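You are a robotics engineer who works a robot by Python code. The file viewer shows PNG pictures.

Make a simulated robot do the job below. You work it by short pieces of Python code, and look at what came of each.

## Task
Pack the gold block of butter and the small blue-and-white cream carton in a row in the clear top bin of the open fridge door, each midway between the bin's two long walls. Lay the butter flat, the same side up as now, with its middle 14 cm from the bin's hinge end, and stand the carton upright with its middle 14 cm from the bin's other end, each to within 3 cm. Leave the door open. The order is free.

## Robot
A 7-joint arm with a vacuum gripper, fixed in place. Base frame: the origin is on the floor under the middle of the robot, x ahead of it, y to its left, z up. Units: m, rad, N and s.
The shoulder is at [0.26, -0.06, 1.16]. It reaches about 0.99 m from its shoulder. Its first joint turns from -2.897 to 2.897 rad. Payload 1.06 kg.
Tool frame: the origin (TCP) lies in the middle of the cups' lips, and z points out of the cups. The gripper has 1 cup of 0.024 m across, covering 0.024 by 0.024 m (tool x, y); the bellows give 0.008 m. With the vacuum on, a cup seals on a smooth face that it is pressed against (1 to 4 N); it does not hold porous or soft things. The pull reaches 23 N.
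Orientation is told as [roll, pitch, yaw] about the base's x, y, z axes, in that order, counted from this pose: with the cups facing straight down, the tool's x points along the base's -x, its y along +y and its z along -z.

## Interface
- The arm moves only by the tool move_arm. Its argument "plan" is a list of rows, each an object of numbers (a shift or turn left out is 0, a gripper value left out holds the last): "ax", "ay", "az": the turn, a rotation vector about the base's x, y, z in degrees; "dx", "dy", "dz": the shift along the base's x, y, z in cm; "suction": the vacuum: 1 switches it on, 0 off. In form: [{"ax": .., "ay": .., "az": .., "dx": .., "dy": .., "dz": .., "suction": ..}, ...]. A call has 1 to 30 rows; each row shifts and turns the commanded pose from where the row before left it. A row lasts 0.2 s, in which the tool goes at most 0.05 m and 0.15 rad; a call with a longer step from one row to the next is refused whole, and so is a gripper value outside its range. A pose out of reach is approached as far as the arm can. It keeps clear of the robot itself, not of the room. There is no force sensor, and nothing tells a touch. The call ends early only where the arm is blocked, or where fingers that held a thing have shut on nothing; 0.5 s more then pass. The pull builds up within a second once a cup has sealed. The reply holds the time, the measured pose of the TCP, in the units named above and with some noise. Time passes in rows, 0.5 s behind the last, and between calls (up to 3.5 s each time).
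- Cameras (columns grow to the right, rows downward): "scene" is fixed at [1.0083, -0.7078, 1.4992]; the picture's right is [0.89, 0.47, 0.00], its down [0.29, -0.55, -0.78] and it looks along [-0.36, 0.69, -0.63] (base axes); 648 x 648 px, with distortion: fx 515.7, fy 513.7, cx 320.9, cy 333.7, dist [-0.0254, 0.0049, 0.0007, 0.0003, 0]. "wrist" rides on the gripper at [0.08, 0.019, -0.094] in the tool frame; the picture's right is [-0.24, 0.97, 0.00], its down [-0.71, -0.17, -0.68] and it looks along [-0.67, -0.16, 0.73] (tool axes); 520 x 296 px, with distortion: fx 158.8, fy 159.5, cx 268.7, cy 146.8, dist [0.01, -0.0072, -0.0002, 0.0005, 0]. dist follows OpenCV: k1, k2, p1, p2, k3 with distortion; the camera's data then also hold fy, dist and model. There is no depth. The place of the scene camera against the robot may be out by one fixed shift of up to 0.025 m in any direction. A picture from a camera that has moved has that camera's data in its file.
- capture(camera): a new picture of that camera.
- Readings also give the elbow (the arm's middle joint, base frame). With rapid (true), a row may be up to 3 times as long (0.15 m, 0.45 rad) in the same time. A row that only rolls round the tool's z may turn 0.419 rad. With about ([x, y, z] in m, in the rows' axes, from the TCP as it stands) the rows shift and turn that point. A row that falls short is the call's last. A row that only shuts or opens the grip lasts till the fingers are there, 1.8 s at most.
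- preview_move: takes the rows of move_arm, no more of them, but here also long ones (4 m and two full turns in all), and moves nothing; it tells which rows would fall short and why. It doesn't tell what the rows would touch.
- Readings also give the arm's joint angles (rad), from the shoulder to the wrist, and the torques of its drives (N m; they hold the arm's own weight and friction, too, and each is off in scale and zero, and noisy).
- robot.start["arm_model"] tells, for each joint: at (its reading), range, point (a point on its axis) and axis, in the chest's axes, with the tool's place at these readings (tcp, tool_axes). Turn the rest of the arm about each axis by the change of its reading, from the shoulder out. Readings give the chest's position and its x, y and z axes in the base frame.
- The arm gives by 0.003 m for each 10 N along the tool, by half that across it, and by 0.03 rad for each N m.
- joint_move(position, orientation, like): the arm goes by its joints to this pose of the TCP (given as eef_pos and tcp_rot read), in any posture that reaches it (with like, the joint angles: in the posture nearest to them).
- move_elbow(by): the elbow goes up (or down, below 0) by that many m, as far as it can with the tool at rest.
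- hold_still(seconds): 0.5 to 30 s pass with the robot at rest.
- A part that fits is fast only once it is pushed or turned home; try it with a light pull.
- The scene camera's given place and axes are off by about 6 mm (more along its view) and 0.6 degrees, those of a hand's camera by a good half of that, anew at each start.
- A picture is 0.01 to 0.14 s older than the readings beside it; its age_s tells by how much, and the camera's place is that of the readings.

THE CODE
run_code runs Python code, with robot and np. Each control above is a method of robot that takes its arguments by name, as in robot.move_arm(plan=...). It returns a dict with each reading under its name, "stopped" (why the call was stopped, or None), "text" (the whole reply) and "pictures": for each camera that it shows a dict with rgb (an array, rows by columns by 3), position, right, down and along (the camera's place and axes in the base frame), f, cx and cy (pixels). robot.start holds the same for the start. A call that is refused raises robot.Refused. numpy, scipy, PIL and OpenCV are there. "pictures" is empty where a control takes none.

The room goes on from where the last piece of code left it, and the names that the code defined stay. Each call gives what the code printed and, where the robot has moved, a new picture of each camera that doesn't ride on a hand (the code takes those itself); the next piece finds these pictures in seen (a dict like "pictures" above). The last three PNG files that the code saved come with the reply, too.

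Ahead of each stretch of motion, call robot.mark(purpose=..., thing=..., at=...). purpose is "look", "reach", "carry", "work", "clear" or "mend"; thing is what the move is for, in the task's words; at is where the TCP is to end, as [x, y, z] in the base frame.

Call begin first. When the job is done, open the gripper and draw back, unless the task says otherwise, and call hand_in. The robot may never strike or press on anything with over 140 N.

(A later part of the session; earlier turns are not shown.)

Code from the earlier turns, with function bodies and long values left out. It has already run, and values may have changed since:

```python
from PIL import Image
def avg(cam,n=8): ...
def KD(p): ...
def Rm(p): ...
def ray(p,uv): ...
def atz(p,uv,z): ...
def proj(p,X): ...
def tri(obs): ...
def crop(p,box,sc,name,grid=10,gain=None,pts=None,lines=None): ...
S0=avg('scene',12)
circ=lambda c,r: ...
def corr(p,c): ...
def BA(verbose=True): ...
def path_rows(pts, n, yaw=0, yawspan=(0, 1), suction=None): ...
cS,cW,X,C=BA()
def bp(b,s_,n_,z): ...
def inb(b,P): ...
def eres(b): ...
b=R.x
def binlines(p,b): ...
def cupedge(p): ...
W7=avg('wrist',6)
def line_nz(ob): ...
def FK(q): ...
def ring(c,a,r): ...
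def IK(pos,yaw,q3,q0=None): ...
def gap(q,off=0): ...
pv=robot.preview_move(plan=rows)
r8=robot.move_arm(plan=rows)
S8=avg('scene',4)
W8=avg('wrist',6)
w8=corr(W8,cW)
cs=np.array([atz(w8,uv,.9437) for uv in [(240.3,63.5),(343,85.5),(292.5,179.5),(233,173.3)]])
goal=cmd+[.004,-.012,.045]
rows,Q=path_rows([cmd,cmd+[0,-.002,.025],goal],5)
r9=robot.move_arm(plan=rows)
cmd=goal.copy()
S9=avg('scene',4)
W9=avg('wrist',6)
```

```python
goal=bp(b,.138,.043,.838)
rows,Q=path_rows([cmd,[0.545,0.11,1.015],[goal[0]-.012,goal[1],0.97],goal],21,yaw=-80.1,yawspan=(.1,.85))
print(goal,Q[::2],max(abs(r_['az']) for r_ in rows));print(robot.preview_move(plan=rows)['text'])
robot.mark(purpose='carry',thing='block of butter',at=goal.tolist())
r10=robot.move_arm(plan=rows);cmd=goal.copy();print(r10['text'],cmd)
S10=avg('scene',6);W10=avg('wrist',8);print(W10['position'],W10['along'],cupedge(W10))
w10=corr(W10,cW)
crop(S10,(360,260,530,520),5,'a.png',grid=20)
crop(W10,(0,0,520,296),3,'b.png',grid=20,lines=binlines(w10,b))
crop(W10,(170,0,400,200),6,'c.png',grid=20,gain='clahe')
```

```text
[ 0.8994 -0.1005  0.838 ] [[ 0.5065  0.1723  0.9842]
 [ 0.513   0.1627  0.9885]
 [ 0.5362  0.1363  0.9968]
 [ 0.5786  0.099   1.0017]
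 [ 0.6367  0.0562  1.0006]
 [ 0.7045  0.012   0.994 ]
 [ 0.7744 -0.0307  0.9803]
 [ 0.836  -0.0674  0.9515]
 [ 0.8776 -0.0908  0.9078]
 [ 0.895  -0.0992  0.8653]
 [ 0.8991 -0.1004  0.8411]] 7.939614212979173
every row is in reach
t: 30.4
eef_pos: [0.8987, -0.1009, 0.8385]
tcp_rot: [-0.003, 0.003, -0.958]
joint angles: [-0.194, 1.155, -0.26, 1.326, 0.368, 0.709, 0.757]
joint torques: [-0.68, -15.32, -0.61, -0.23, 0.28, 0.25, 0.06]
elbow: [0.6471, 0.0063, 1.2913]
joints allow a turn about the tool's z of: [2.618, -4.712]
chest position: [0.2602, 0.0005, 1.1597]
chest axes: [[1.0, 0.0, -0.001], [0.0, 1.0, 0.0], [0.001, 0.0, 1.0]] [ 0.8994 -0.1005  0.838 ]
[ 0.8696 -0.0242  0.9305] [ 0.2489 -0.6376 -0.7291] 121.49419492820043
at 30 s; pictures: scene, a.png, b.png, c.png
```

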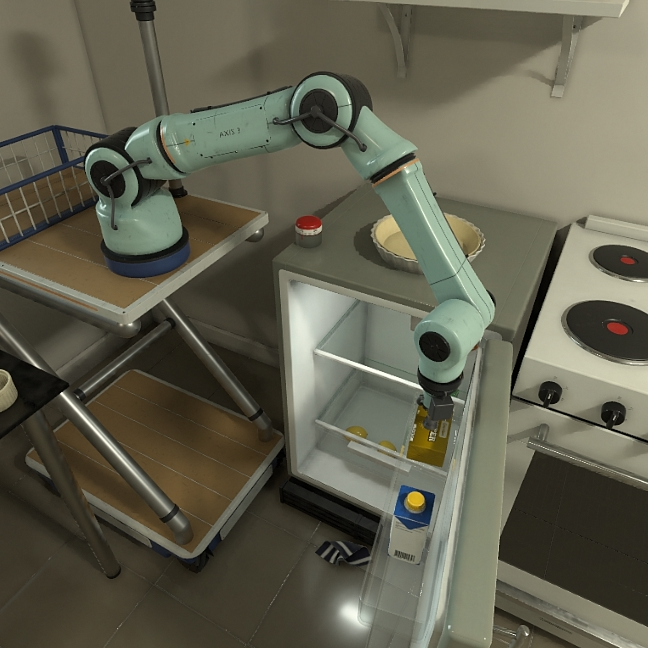

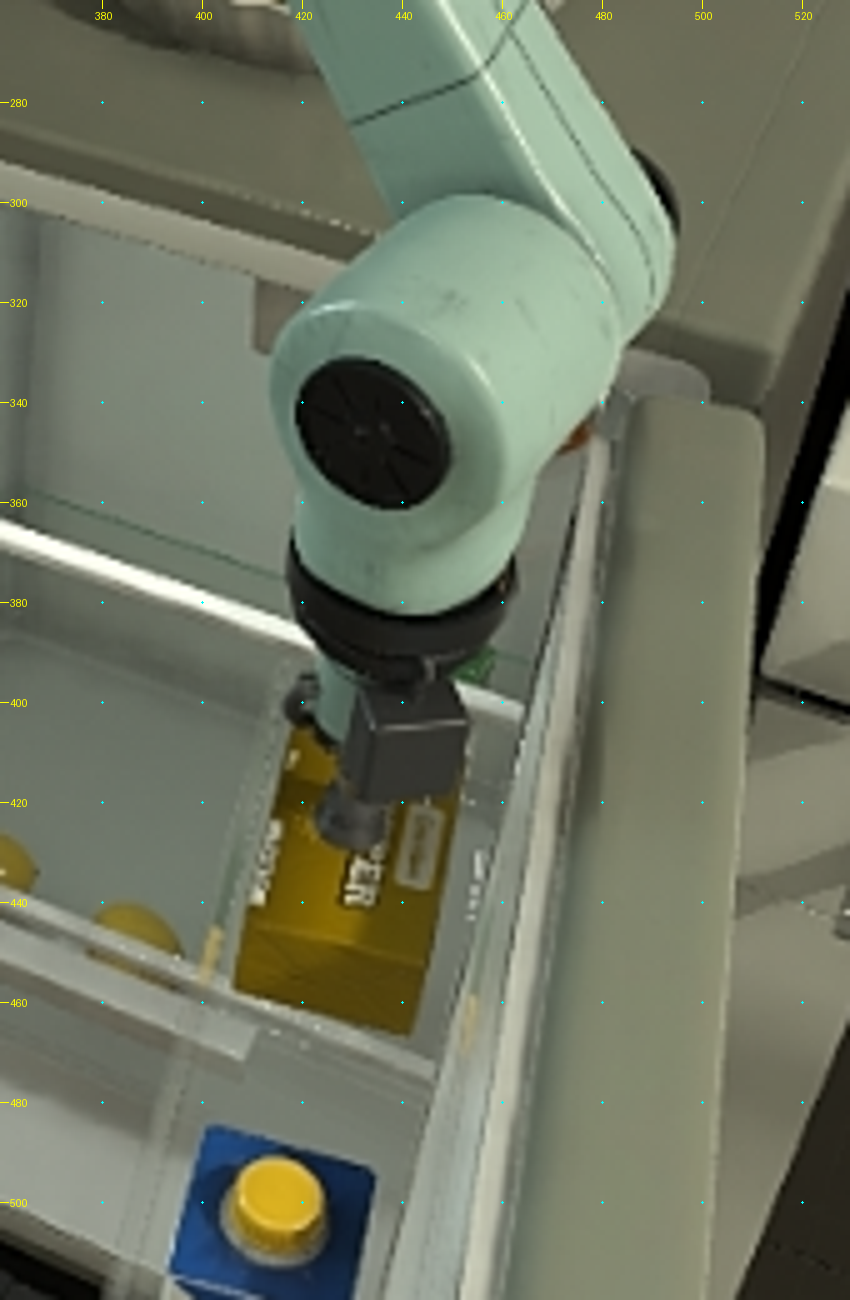

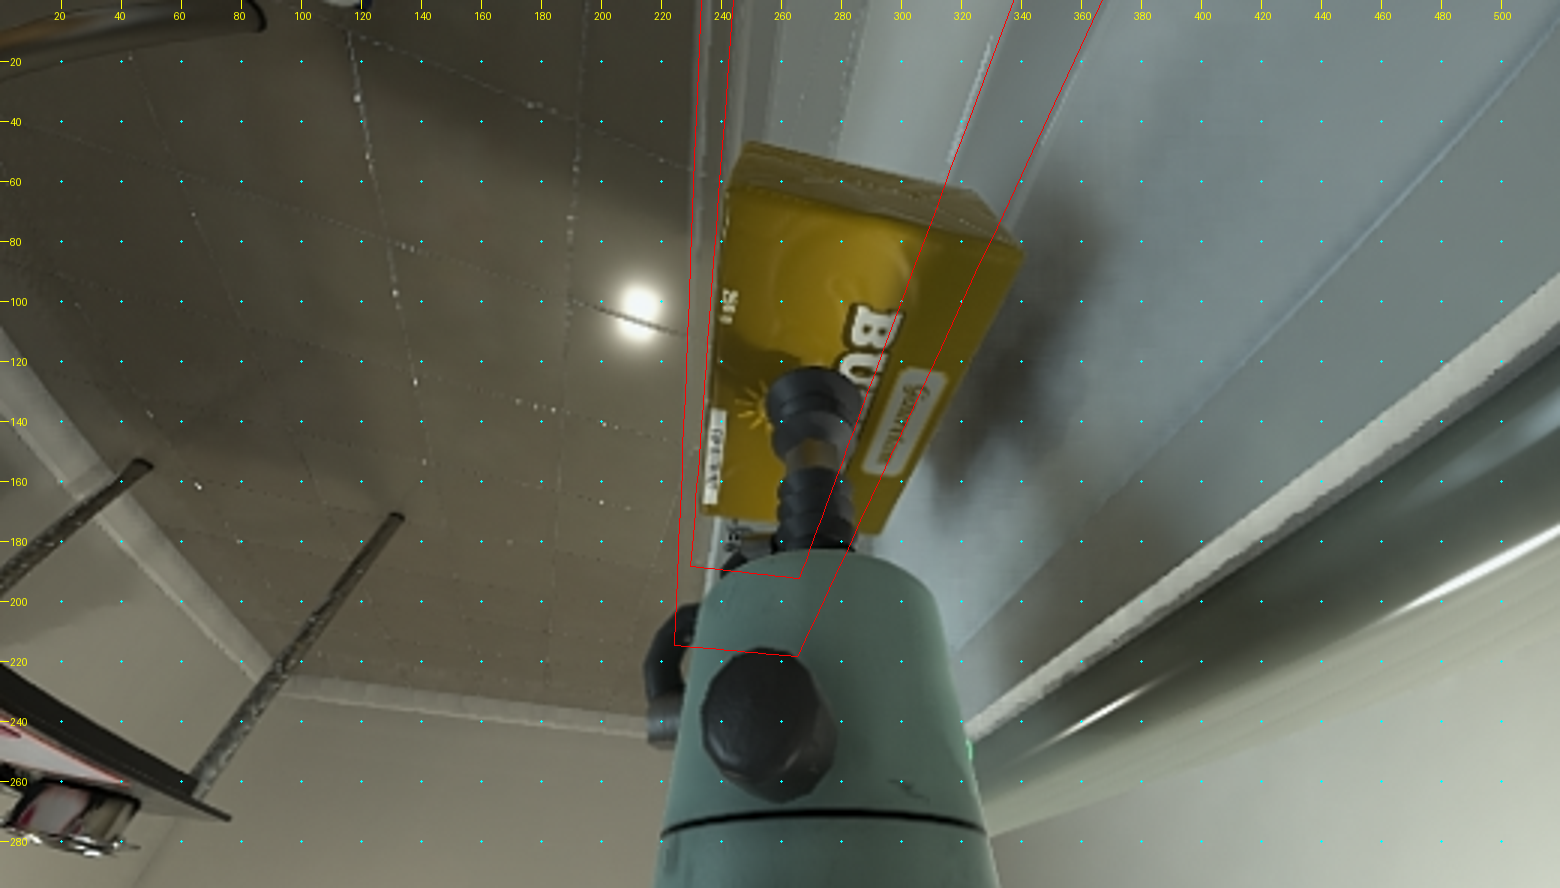

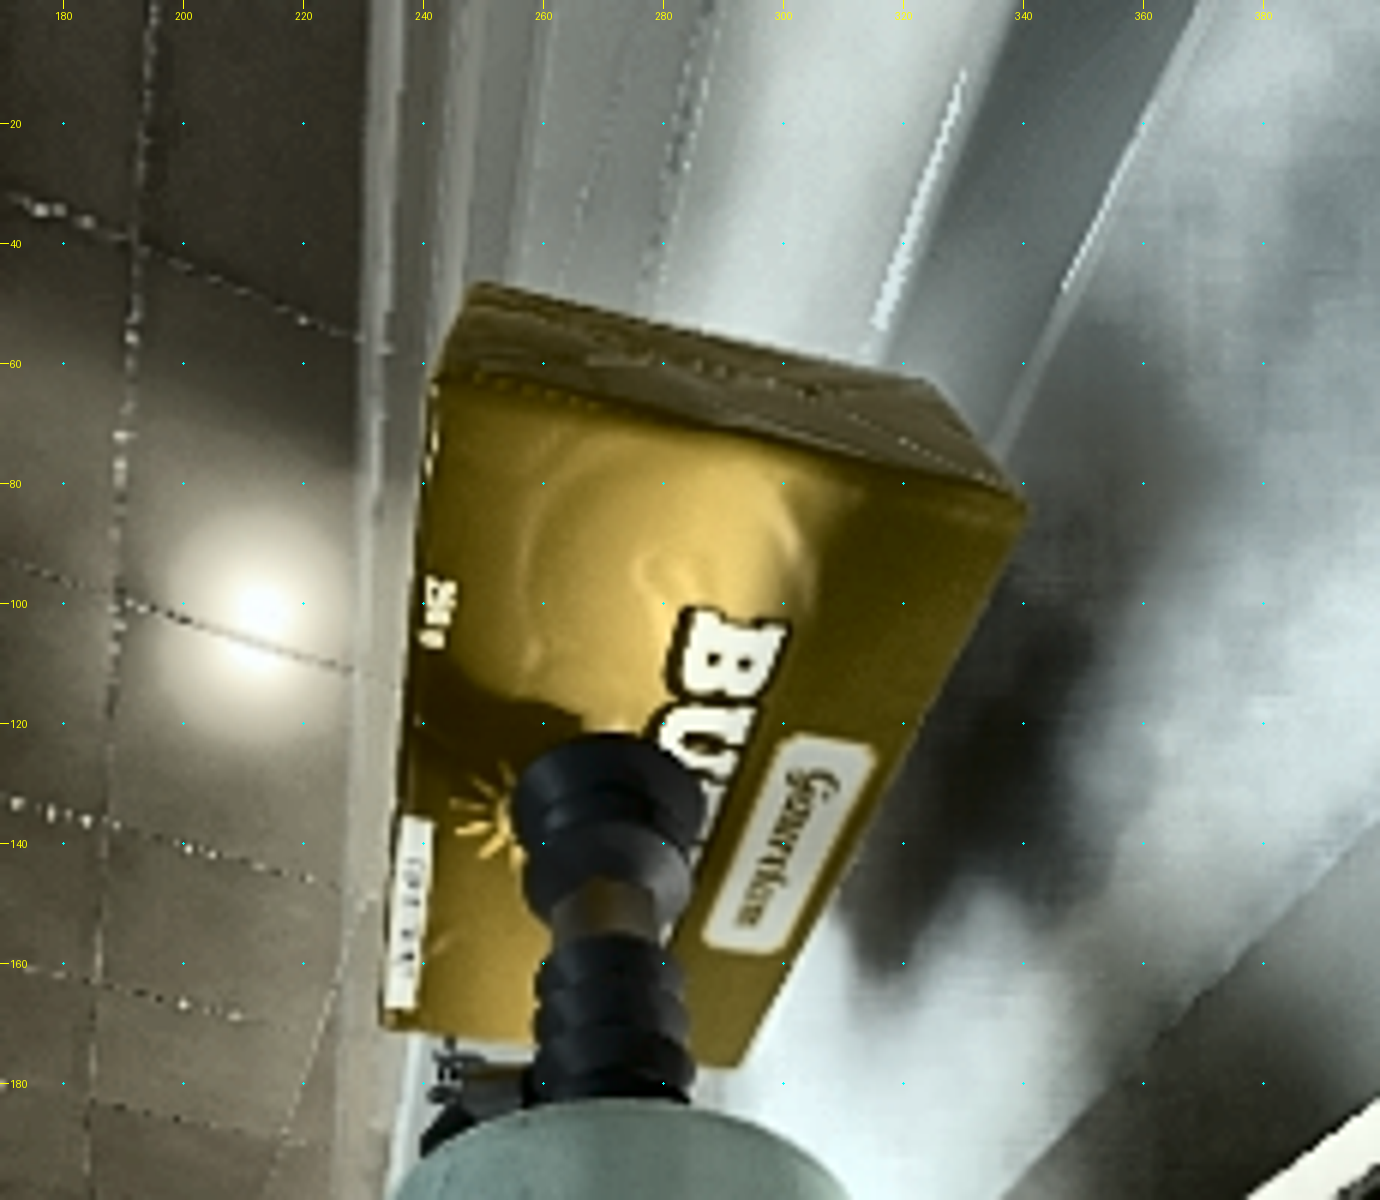

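```python
zt=0.9437+(W10['position'][2]-W8['position'][2])-.002
cs=np.array([inb(b,atz(w10,uv,zt)) for uv in [(240.8,62),(341,83.5),(292,177.3),(232.5,170.5)]]);print(cs,cs.mean(0))
for n,uv,z in [('outer rim out',(231,5),.775),('outer rim in',(236.5,5),.775),('outer rim out',(228.5,80),.775),('outer rim in',(233,80),.775),('back rim in',(366,5),.775),('back rim in',(336,71),.775),('back rim out',(369,5),.775),('back floor',(336,3),.706),('outer floor',(244.5,5),.706)]:
    print(n,inb(b,atz(w10,uv,z)))
for uv in [(409,443.5),(445,451.5)]: print(inb(b,atz(C['S0'],uv,zt)))
for q3 in (-.26,-.22):
    q=IK(bp(b,.138,.045,.743),-55,q3,r10['joint angles']);print(q3,np.round(q,2),FK(q)[1][5],gap(q))
print(FK(r10['joint angles'])[1][5])
```

```text
[[0.0924 0.0151 0.8351]
 [0.0919 0.0752 0.8351]
 [0.1883 0.075  0.8351]
 [0.1898 0.0156 0.8351]] [0.1406 0.0452 0.8351]
outer rim out [ 0.0738 -0.0015  0.775 ]
outer rim in [0.073  0.0024 0.775 ]
outer rim out [ 0.1289 -0.0014  0.775 ]
outer rim in [0.128  0.0028 0.775 ]
back rim in [0.0535 0.0953 0.775 ]
back rim in [0.1001 0.0962 0.775 ]
back rim out [0.053  0.0975 0.775 ]
back floor [0.0542 0.0946 0.706 ]
outer floor [0.0755 0.0007 0.706 ]
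[0.1895 0.0171 0.8351]
[0.1872 0.0757 0.8351]
-0.26 [-0.18  1.36 -0.26  1.18  0.43  0.65  0.74] [ 0.2155  0.9765 -0.0001] [56. 37. 26. 12. 16.  9. 17. 16. 14. 12. 18.]
-0.22 [-0.16  1.35 -0.22  1.19  0.36  0.64  0.78] [ 0.1819  0.9833 -0.0001] [55. 35. 26. 13. 17. 10. 19. 16. 14. 12. 18.]
[ 0.1968  0.9805 -0.0009]
at 30 s; pictures: none, as the robot has not moved
```

```python
goal=cmd+[.002*.985,.002*.17,-.096]
rows,Q=path_rows([cmd,[goal[0],goal[1],cmd[2]-.02],goal],9)
robot.mark(purpose='carry',thing='block of butter',at=goal.tolist())
r11=robot.move_arm(plan=rows);cmd=goal.copy();print(r11['text'],cmd)
S11=avg('scene',6);W11=avg('wrist',8);print(W11['position'],W11['along'],cupedge(W11))
w11=corr(W11,cW)
crop(S11,(345,330,525,648),4,'a.png',grid=20)
crop(W11,(0,0,520,296),3,'b.png',grid=20,lines=binlines(w11,b))
```

```text
t: 32.4
eef_pos: [0.9011, -0.1034, 0.7452]
tcp_rot: [-0.001, 0.001, -0.958]
joint angles: [-0.164, 1.339, -0.222, 1.204, 0.368, 0.637, 0.77]
joint torques: [0.38, -12.57, 0.03, 0.01, 0.31, -0.02, 0.13]
elbow: [0.669, -0.0023, 1.2156]
joints allow a turn about the tool's z of: [2.443, -4.712]
chest position: [0.2599, 0.0005, 1.1597]
chest axes: [[1.0, 0.0, -0.0008], [0.0, 1.0, 0.0], [0.0008, 0.0, 1.0]] [ 0.9014 -0.1001  0.742 ]
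[ 0.8708 -0.0242  0.8381] [ 0.2509 -0.6381 -0.7279] 121.42473979183347
at 32 s; pictures: scene, a.png, b.png
```

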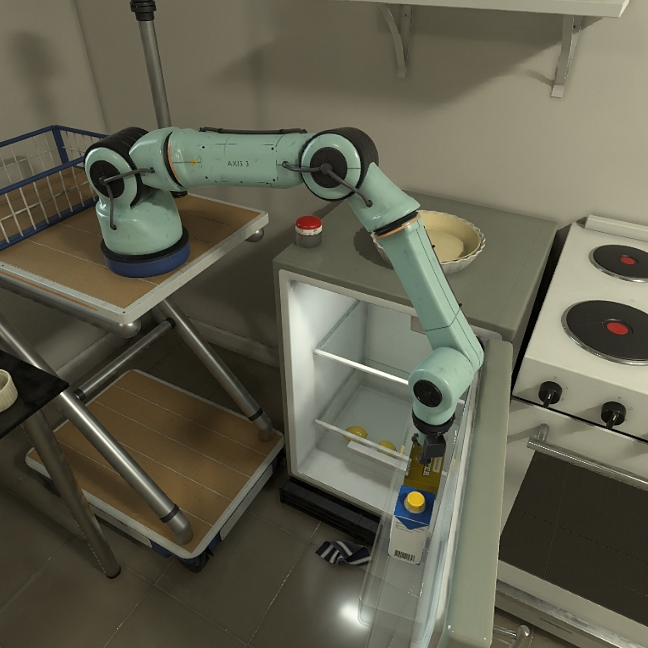

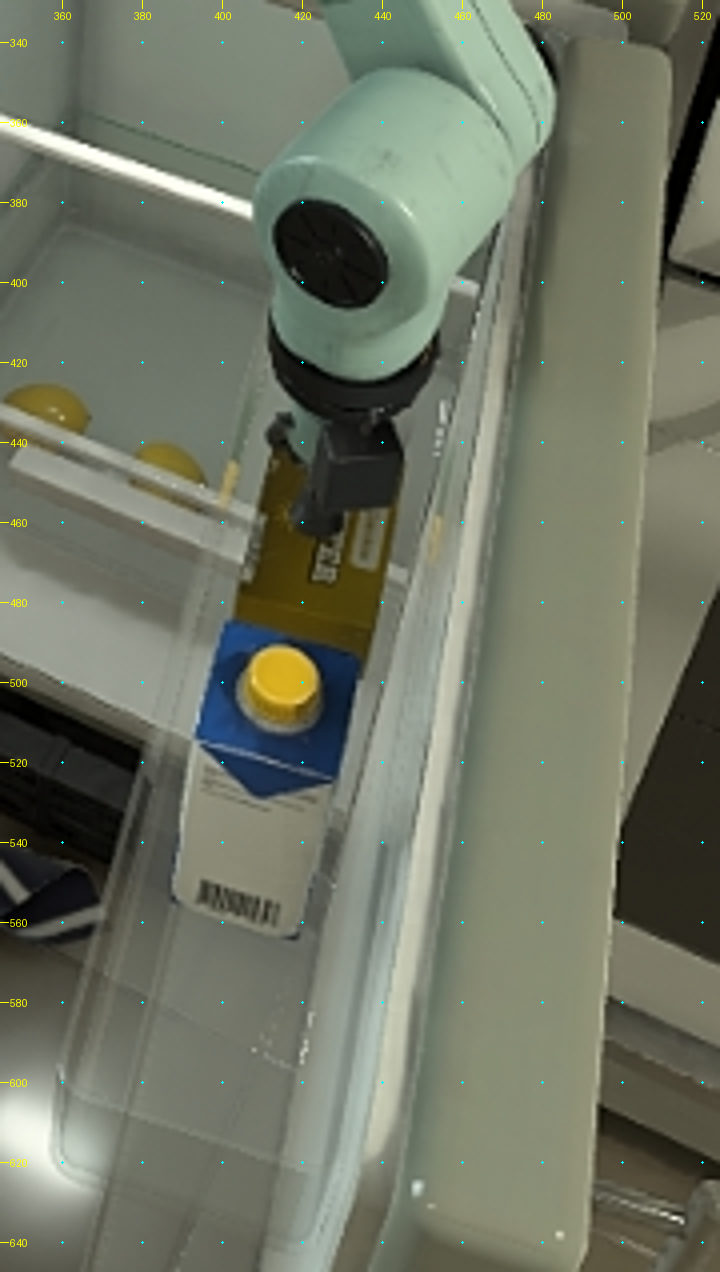

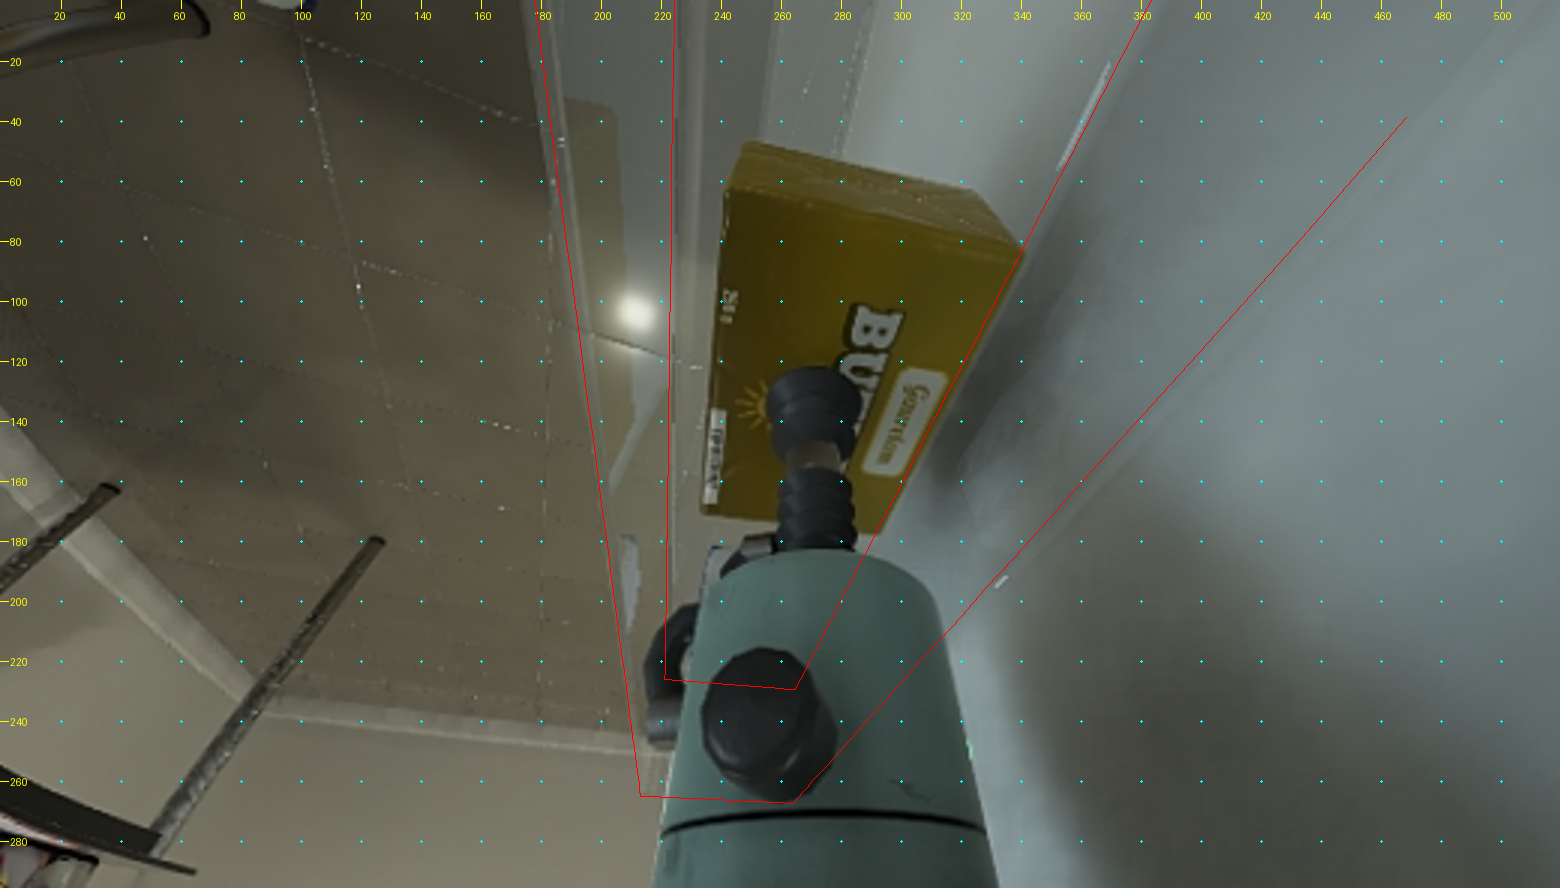

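```python
goal=np.array([0.82,-0.09,0.97])
rows,Q=path_rows([cmd,cmd+[-.003,0,.14],goal],10)
robot.mark(purpose='clear',thing='block of butter',at=goal.tolist())
r12=robot.move_arm(plan=[dict(suction=0),dict(dz=0),dict(dz=0)]+rows);cmd=goal.copy();print(r12['text'],cmd)
S12=avg('scene',6);W12=avg('wrist',8);w12=corr(W12,cW)
crop(S12,(345,370,505,648),5,'a.png',grid=20,lines=binlines(C['S0'],b))
crop(W12,(0,0,520,296),3,'b.png',grid=20,lines=binlines(w12,b))
```

```text
t: 35.9
eef_pos: [0.8212, -0.091, 0.9716]
tcp_rot: [-0.001, 0.001, -0.958]
joint angles: [-0.291, 0.794, -0.33, 1.696, 0.36, 0.712, 0.737]
joint torques: [-0.6, -22.03, -3.63, -5.16, -0.7, 0.38, 0.12]
elbow: [0.5728, 0.0196, 1.4241]
joints allow a turn about the tool's z of: [2.793, -4.887]
chest position: [0.2605, 0.0004, 1.1595]
chest axes: [[1.0, 0.0, -0.0013], [0.0, 1.0, 0.0001], [0.0013, -0.0001, 1.0]] [ 0.82 -0.09  0.97]
at 36 s; pictures: scene, a.png, b.png
```

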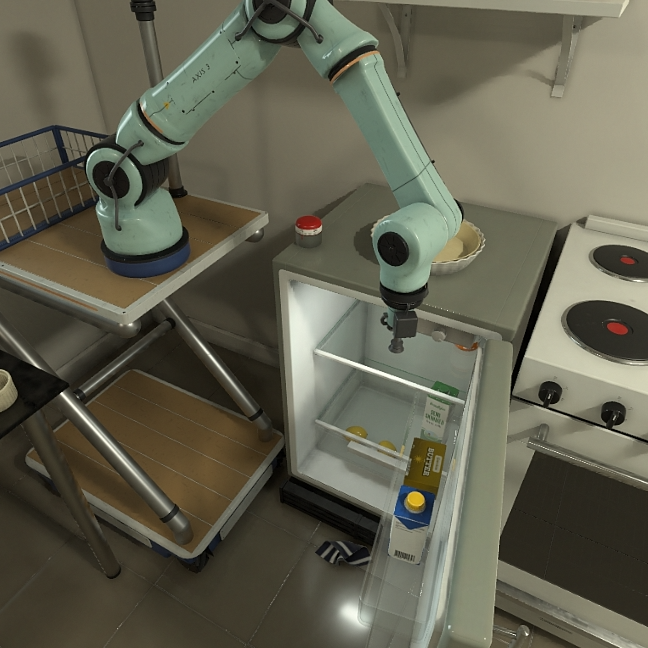

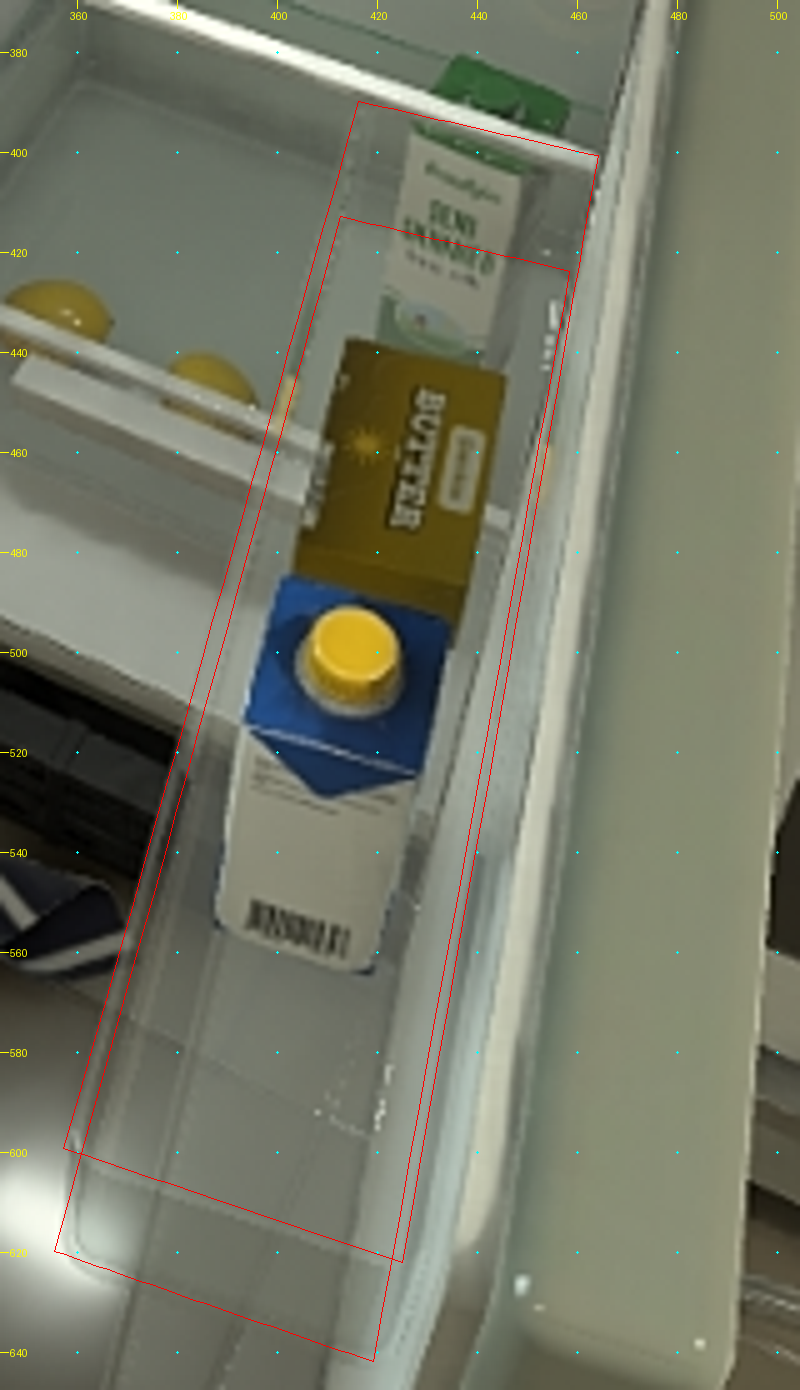

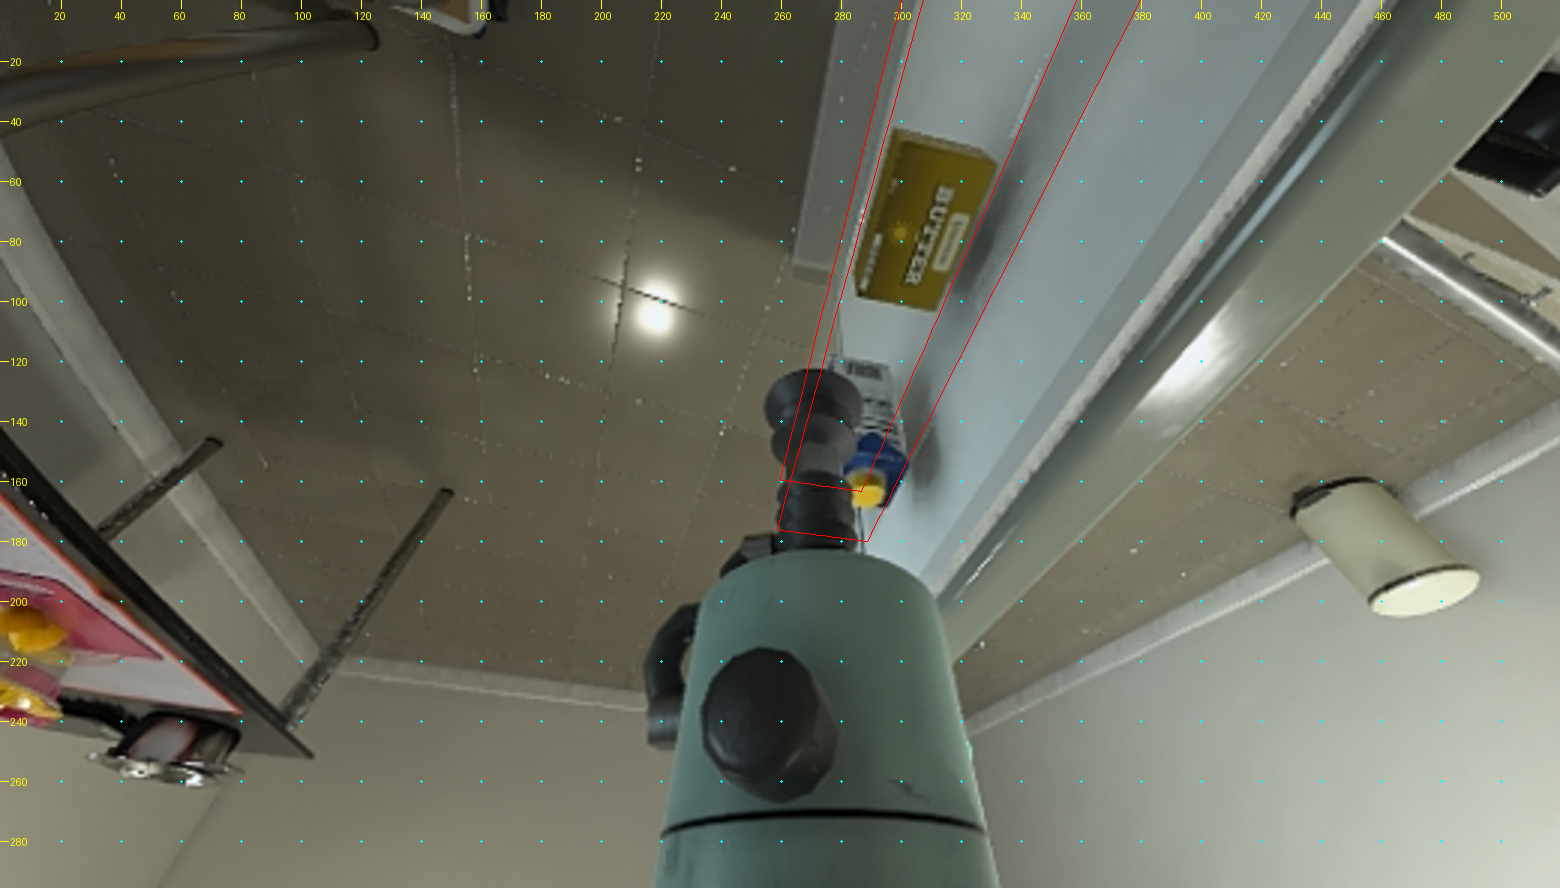

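```python
cs=np.array([inb(b,tri([(C['S0'],a),(w12,c)])[0]) for a,c in [((413.5,437),(297,46)),((446,444.5),(332,54)),((438,486.5),(311.5,103.5)),((404,478.5),(284,98))]]);print(cs,cs.mean(0))
c=inb(b,tri([(C['S0'],(415.3,498.3)),(w12,(288,164.7))])[0]);print(c,b[3]-c[0],b[4]/2)
d=np.abs(S12['rgb']-S0['rgb']).max(2);Image.fromarray((d*4).clip(0,255).astype(np.uint8)).save('d.png')
```

```text
[[0.0923 0.0133 0.7399]
 [0.0914 0.0765 0.7412]
 [0.1894 0.0772 0.7426]
 [0.1904 0.0163 0.74  ]] [0.1409 0.0458 0.7409]
[0.2917 0.0458 0.8387] 0.1406955301891556 0.04711689462124767
at 36 s; pictures: d.png
```

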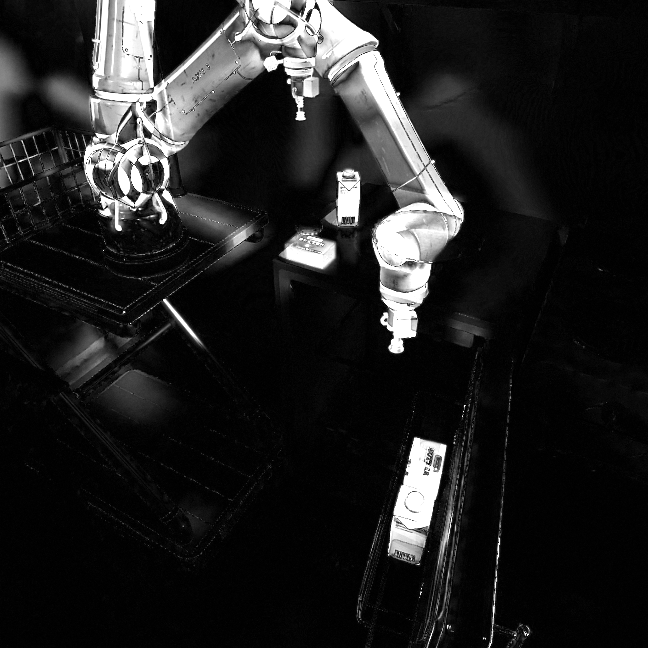

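Request:
hand_in()

```text
Handed in.
```

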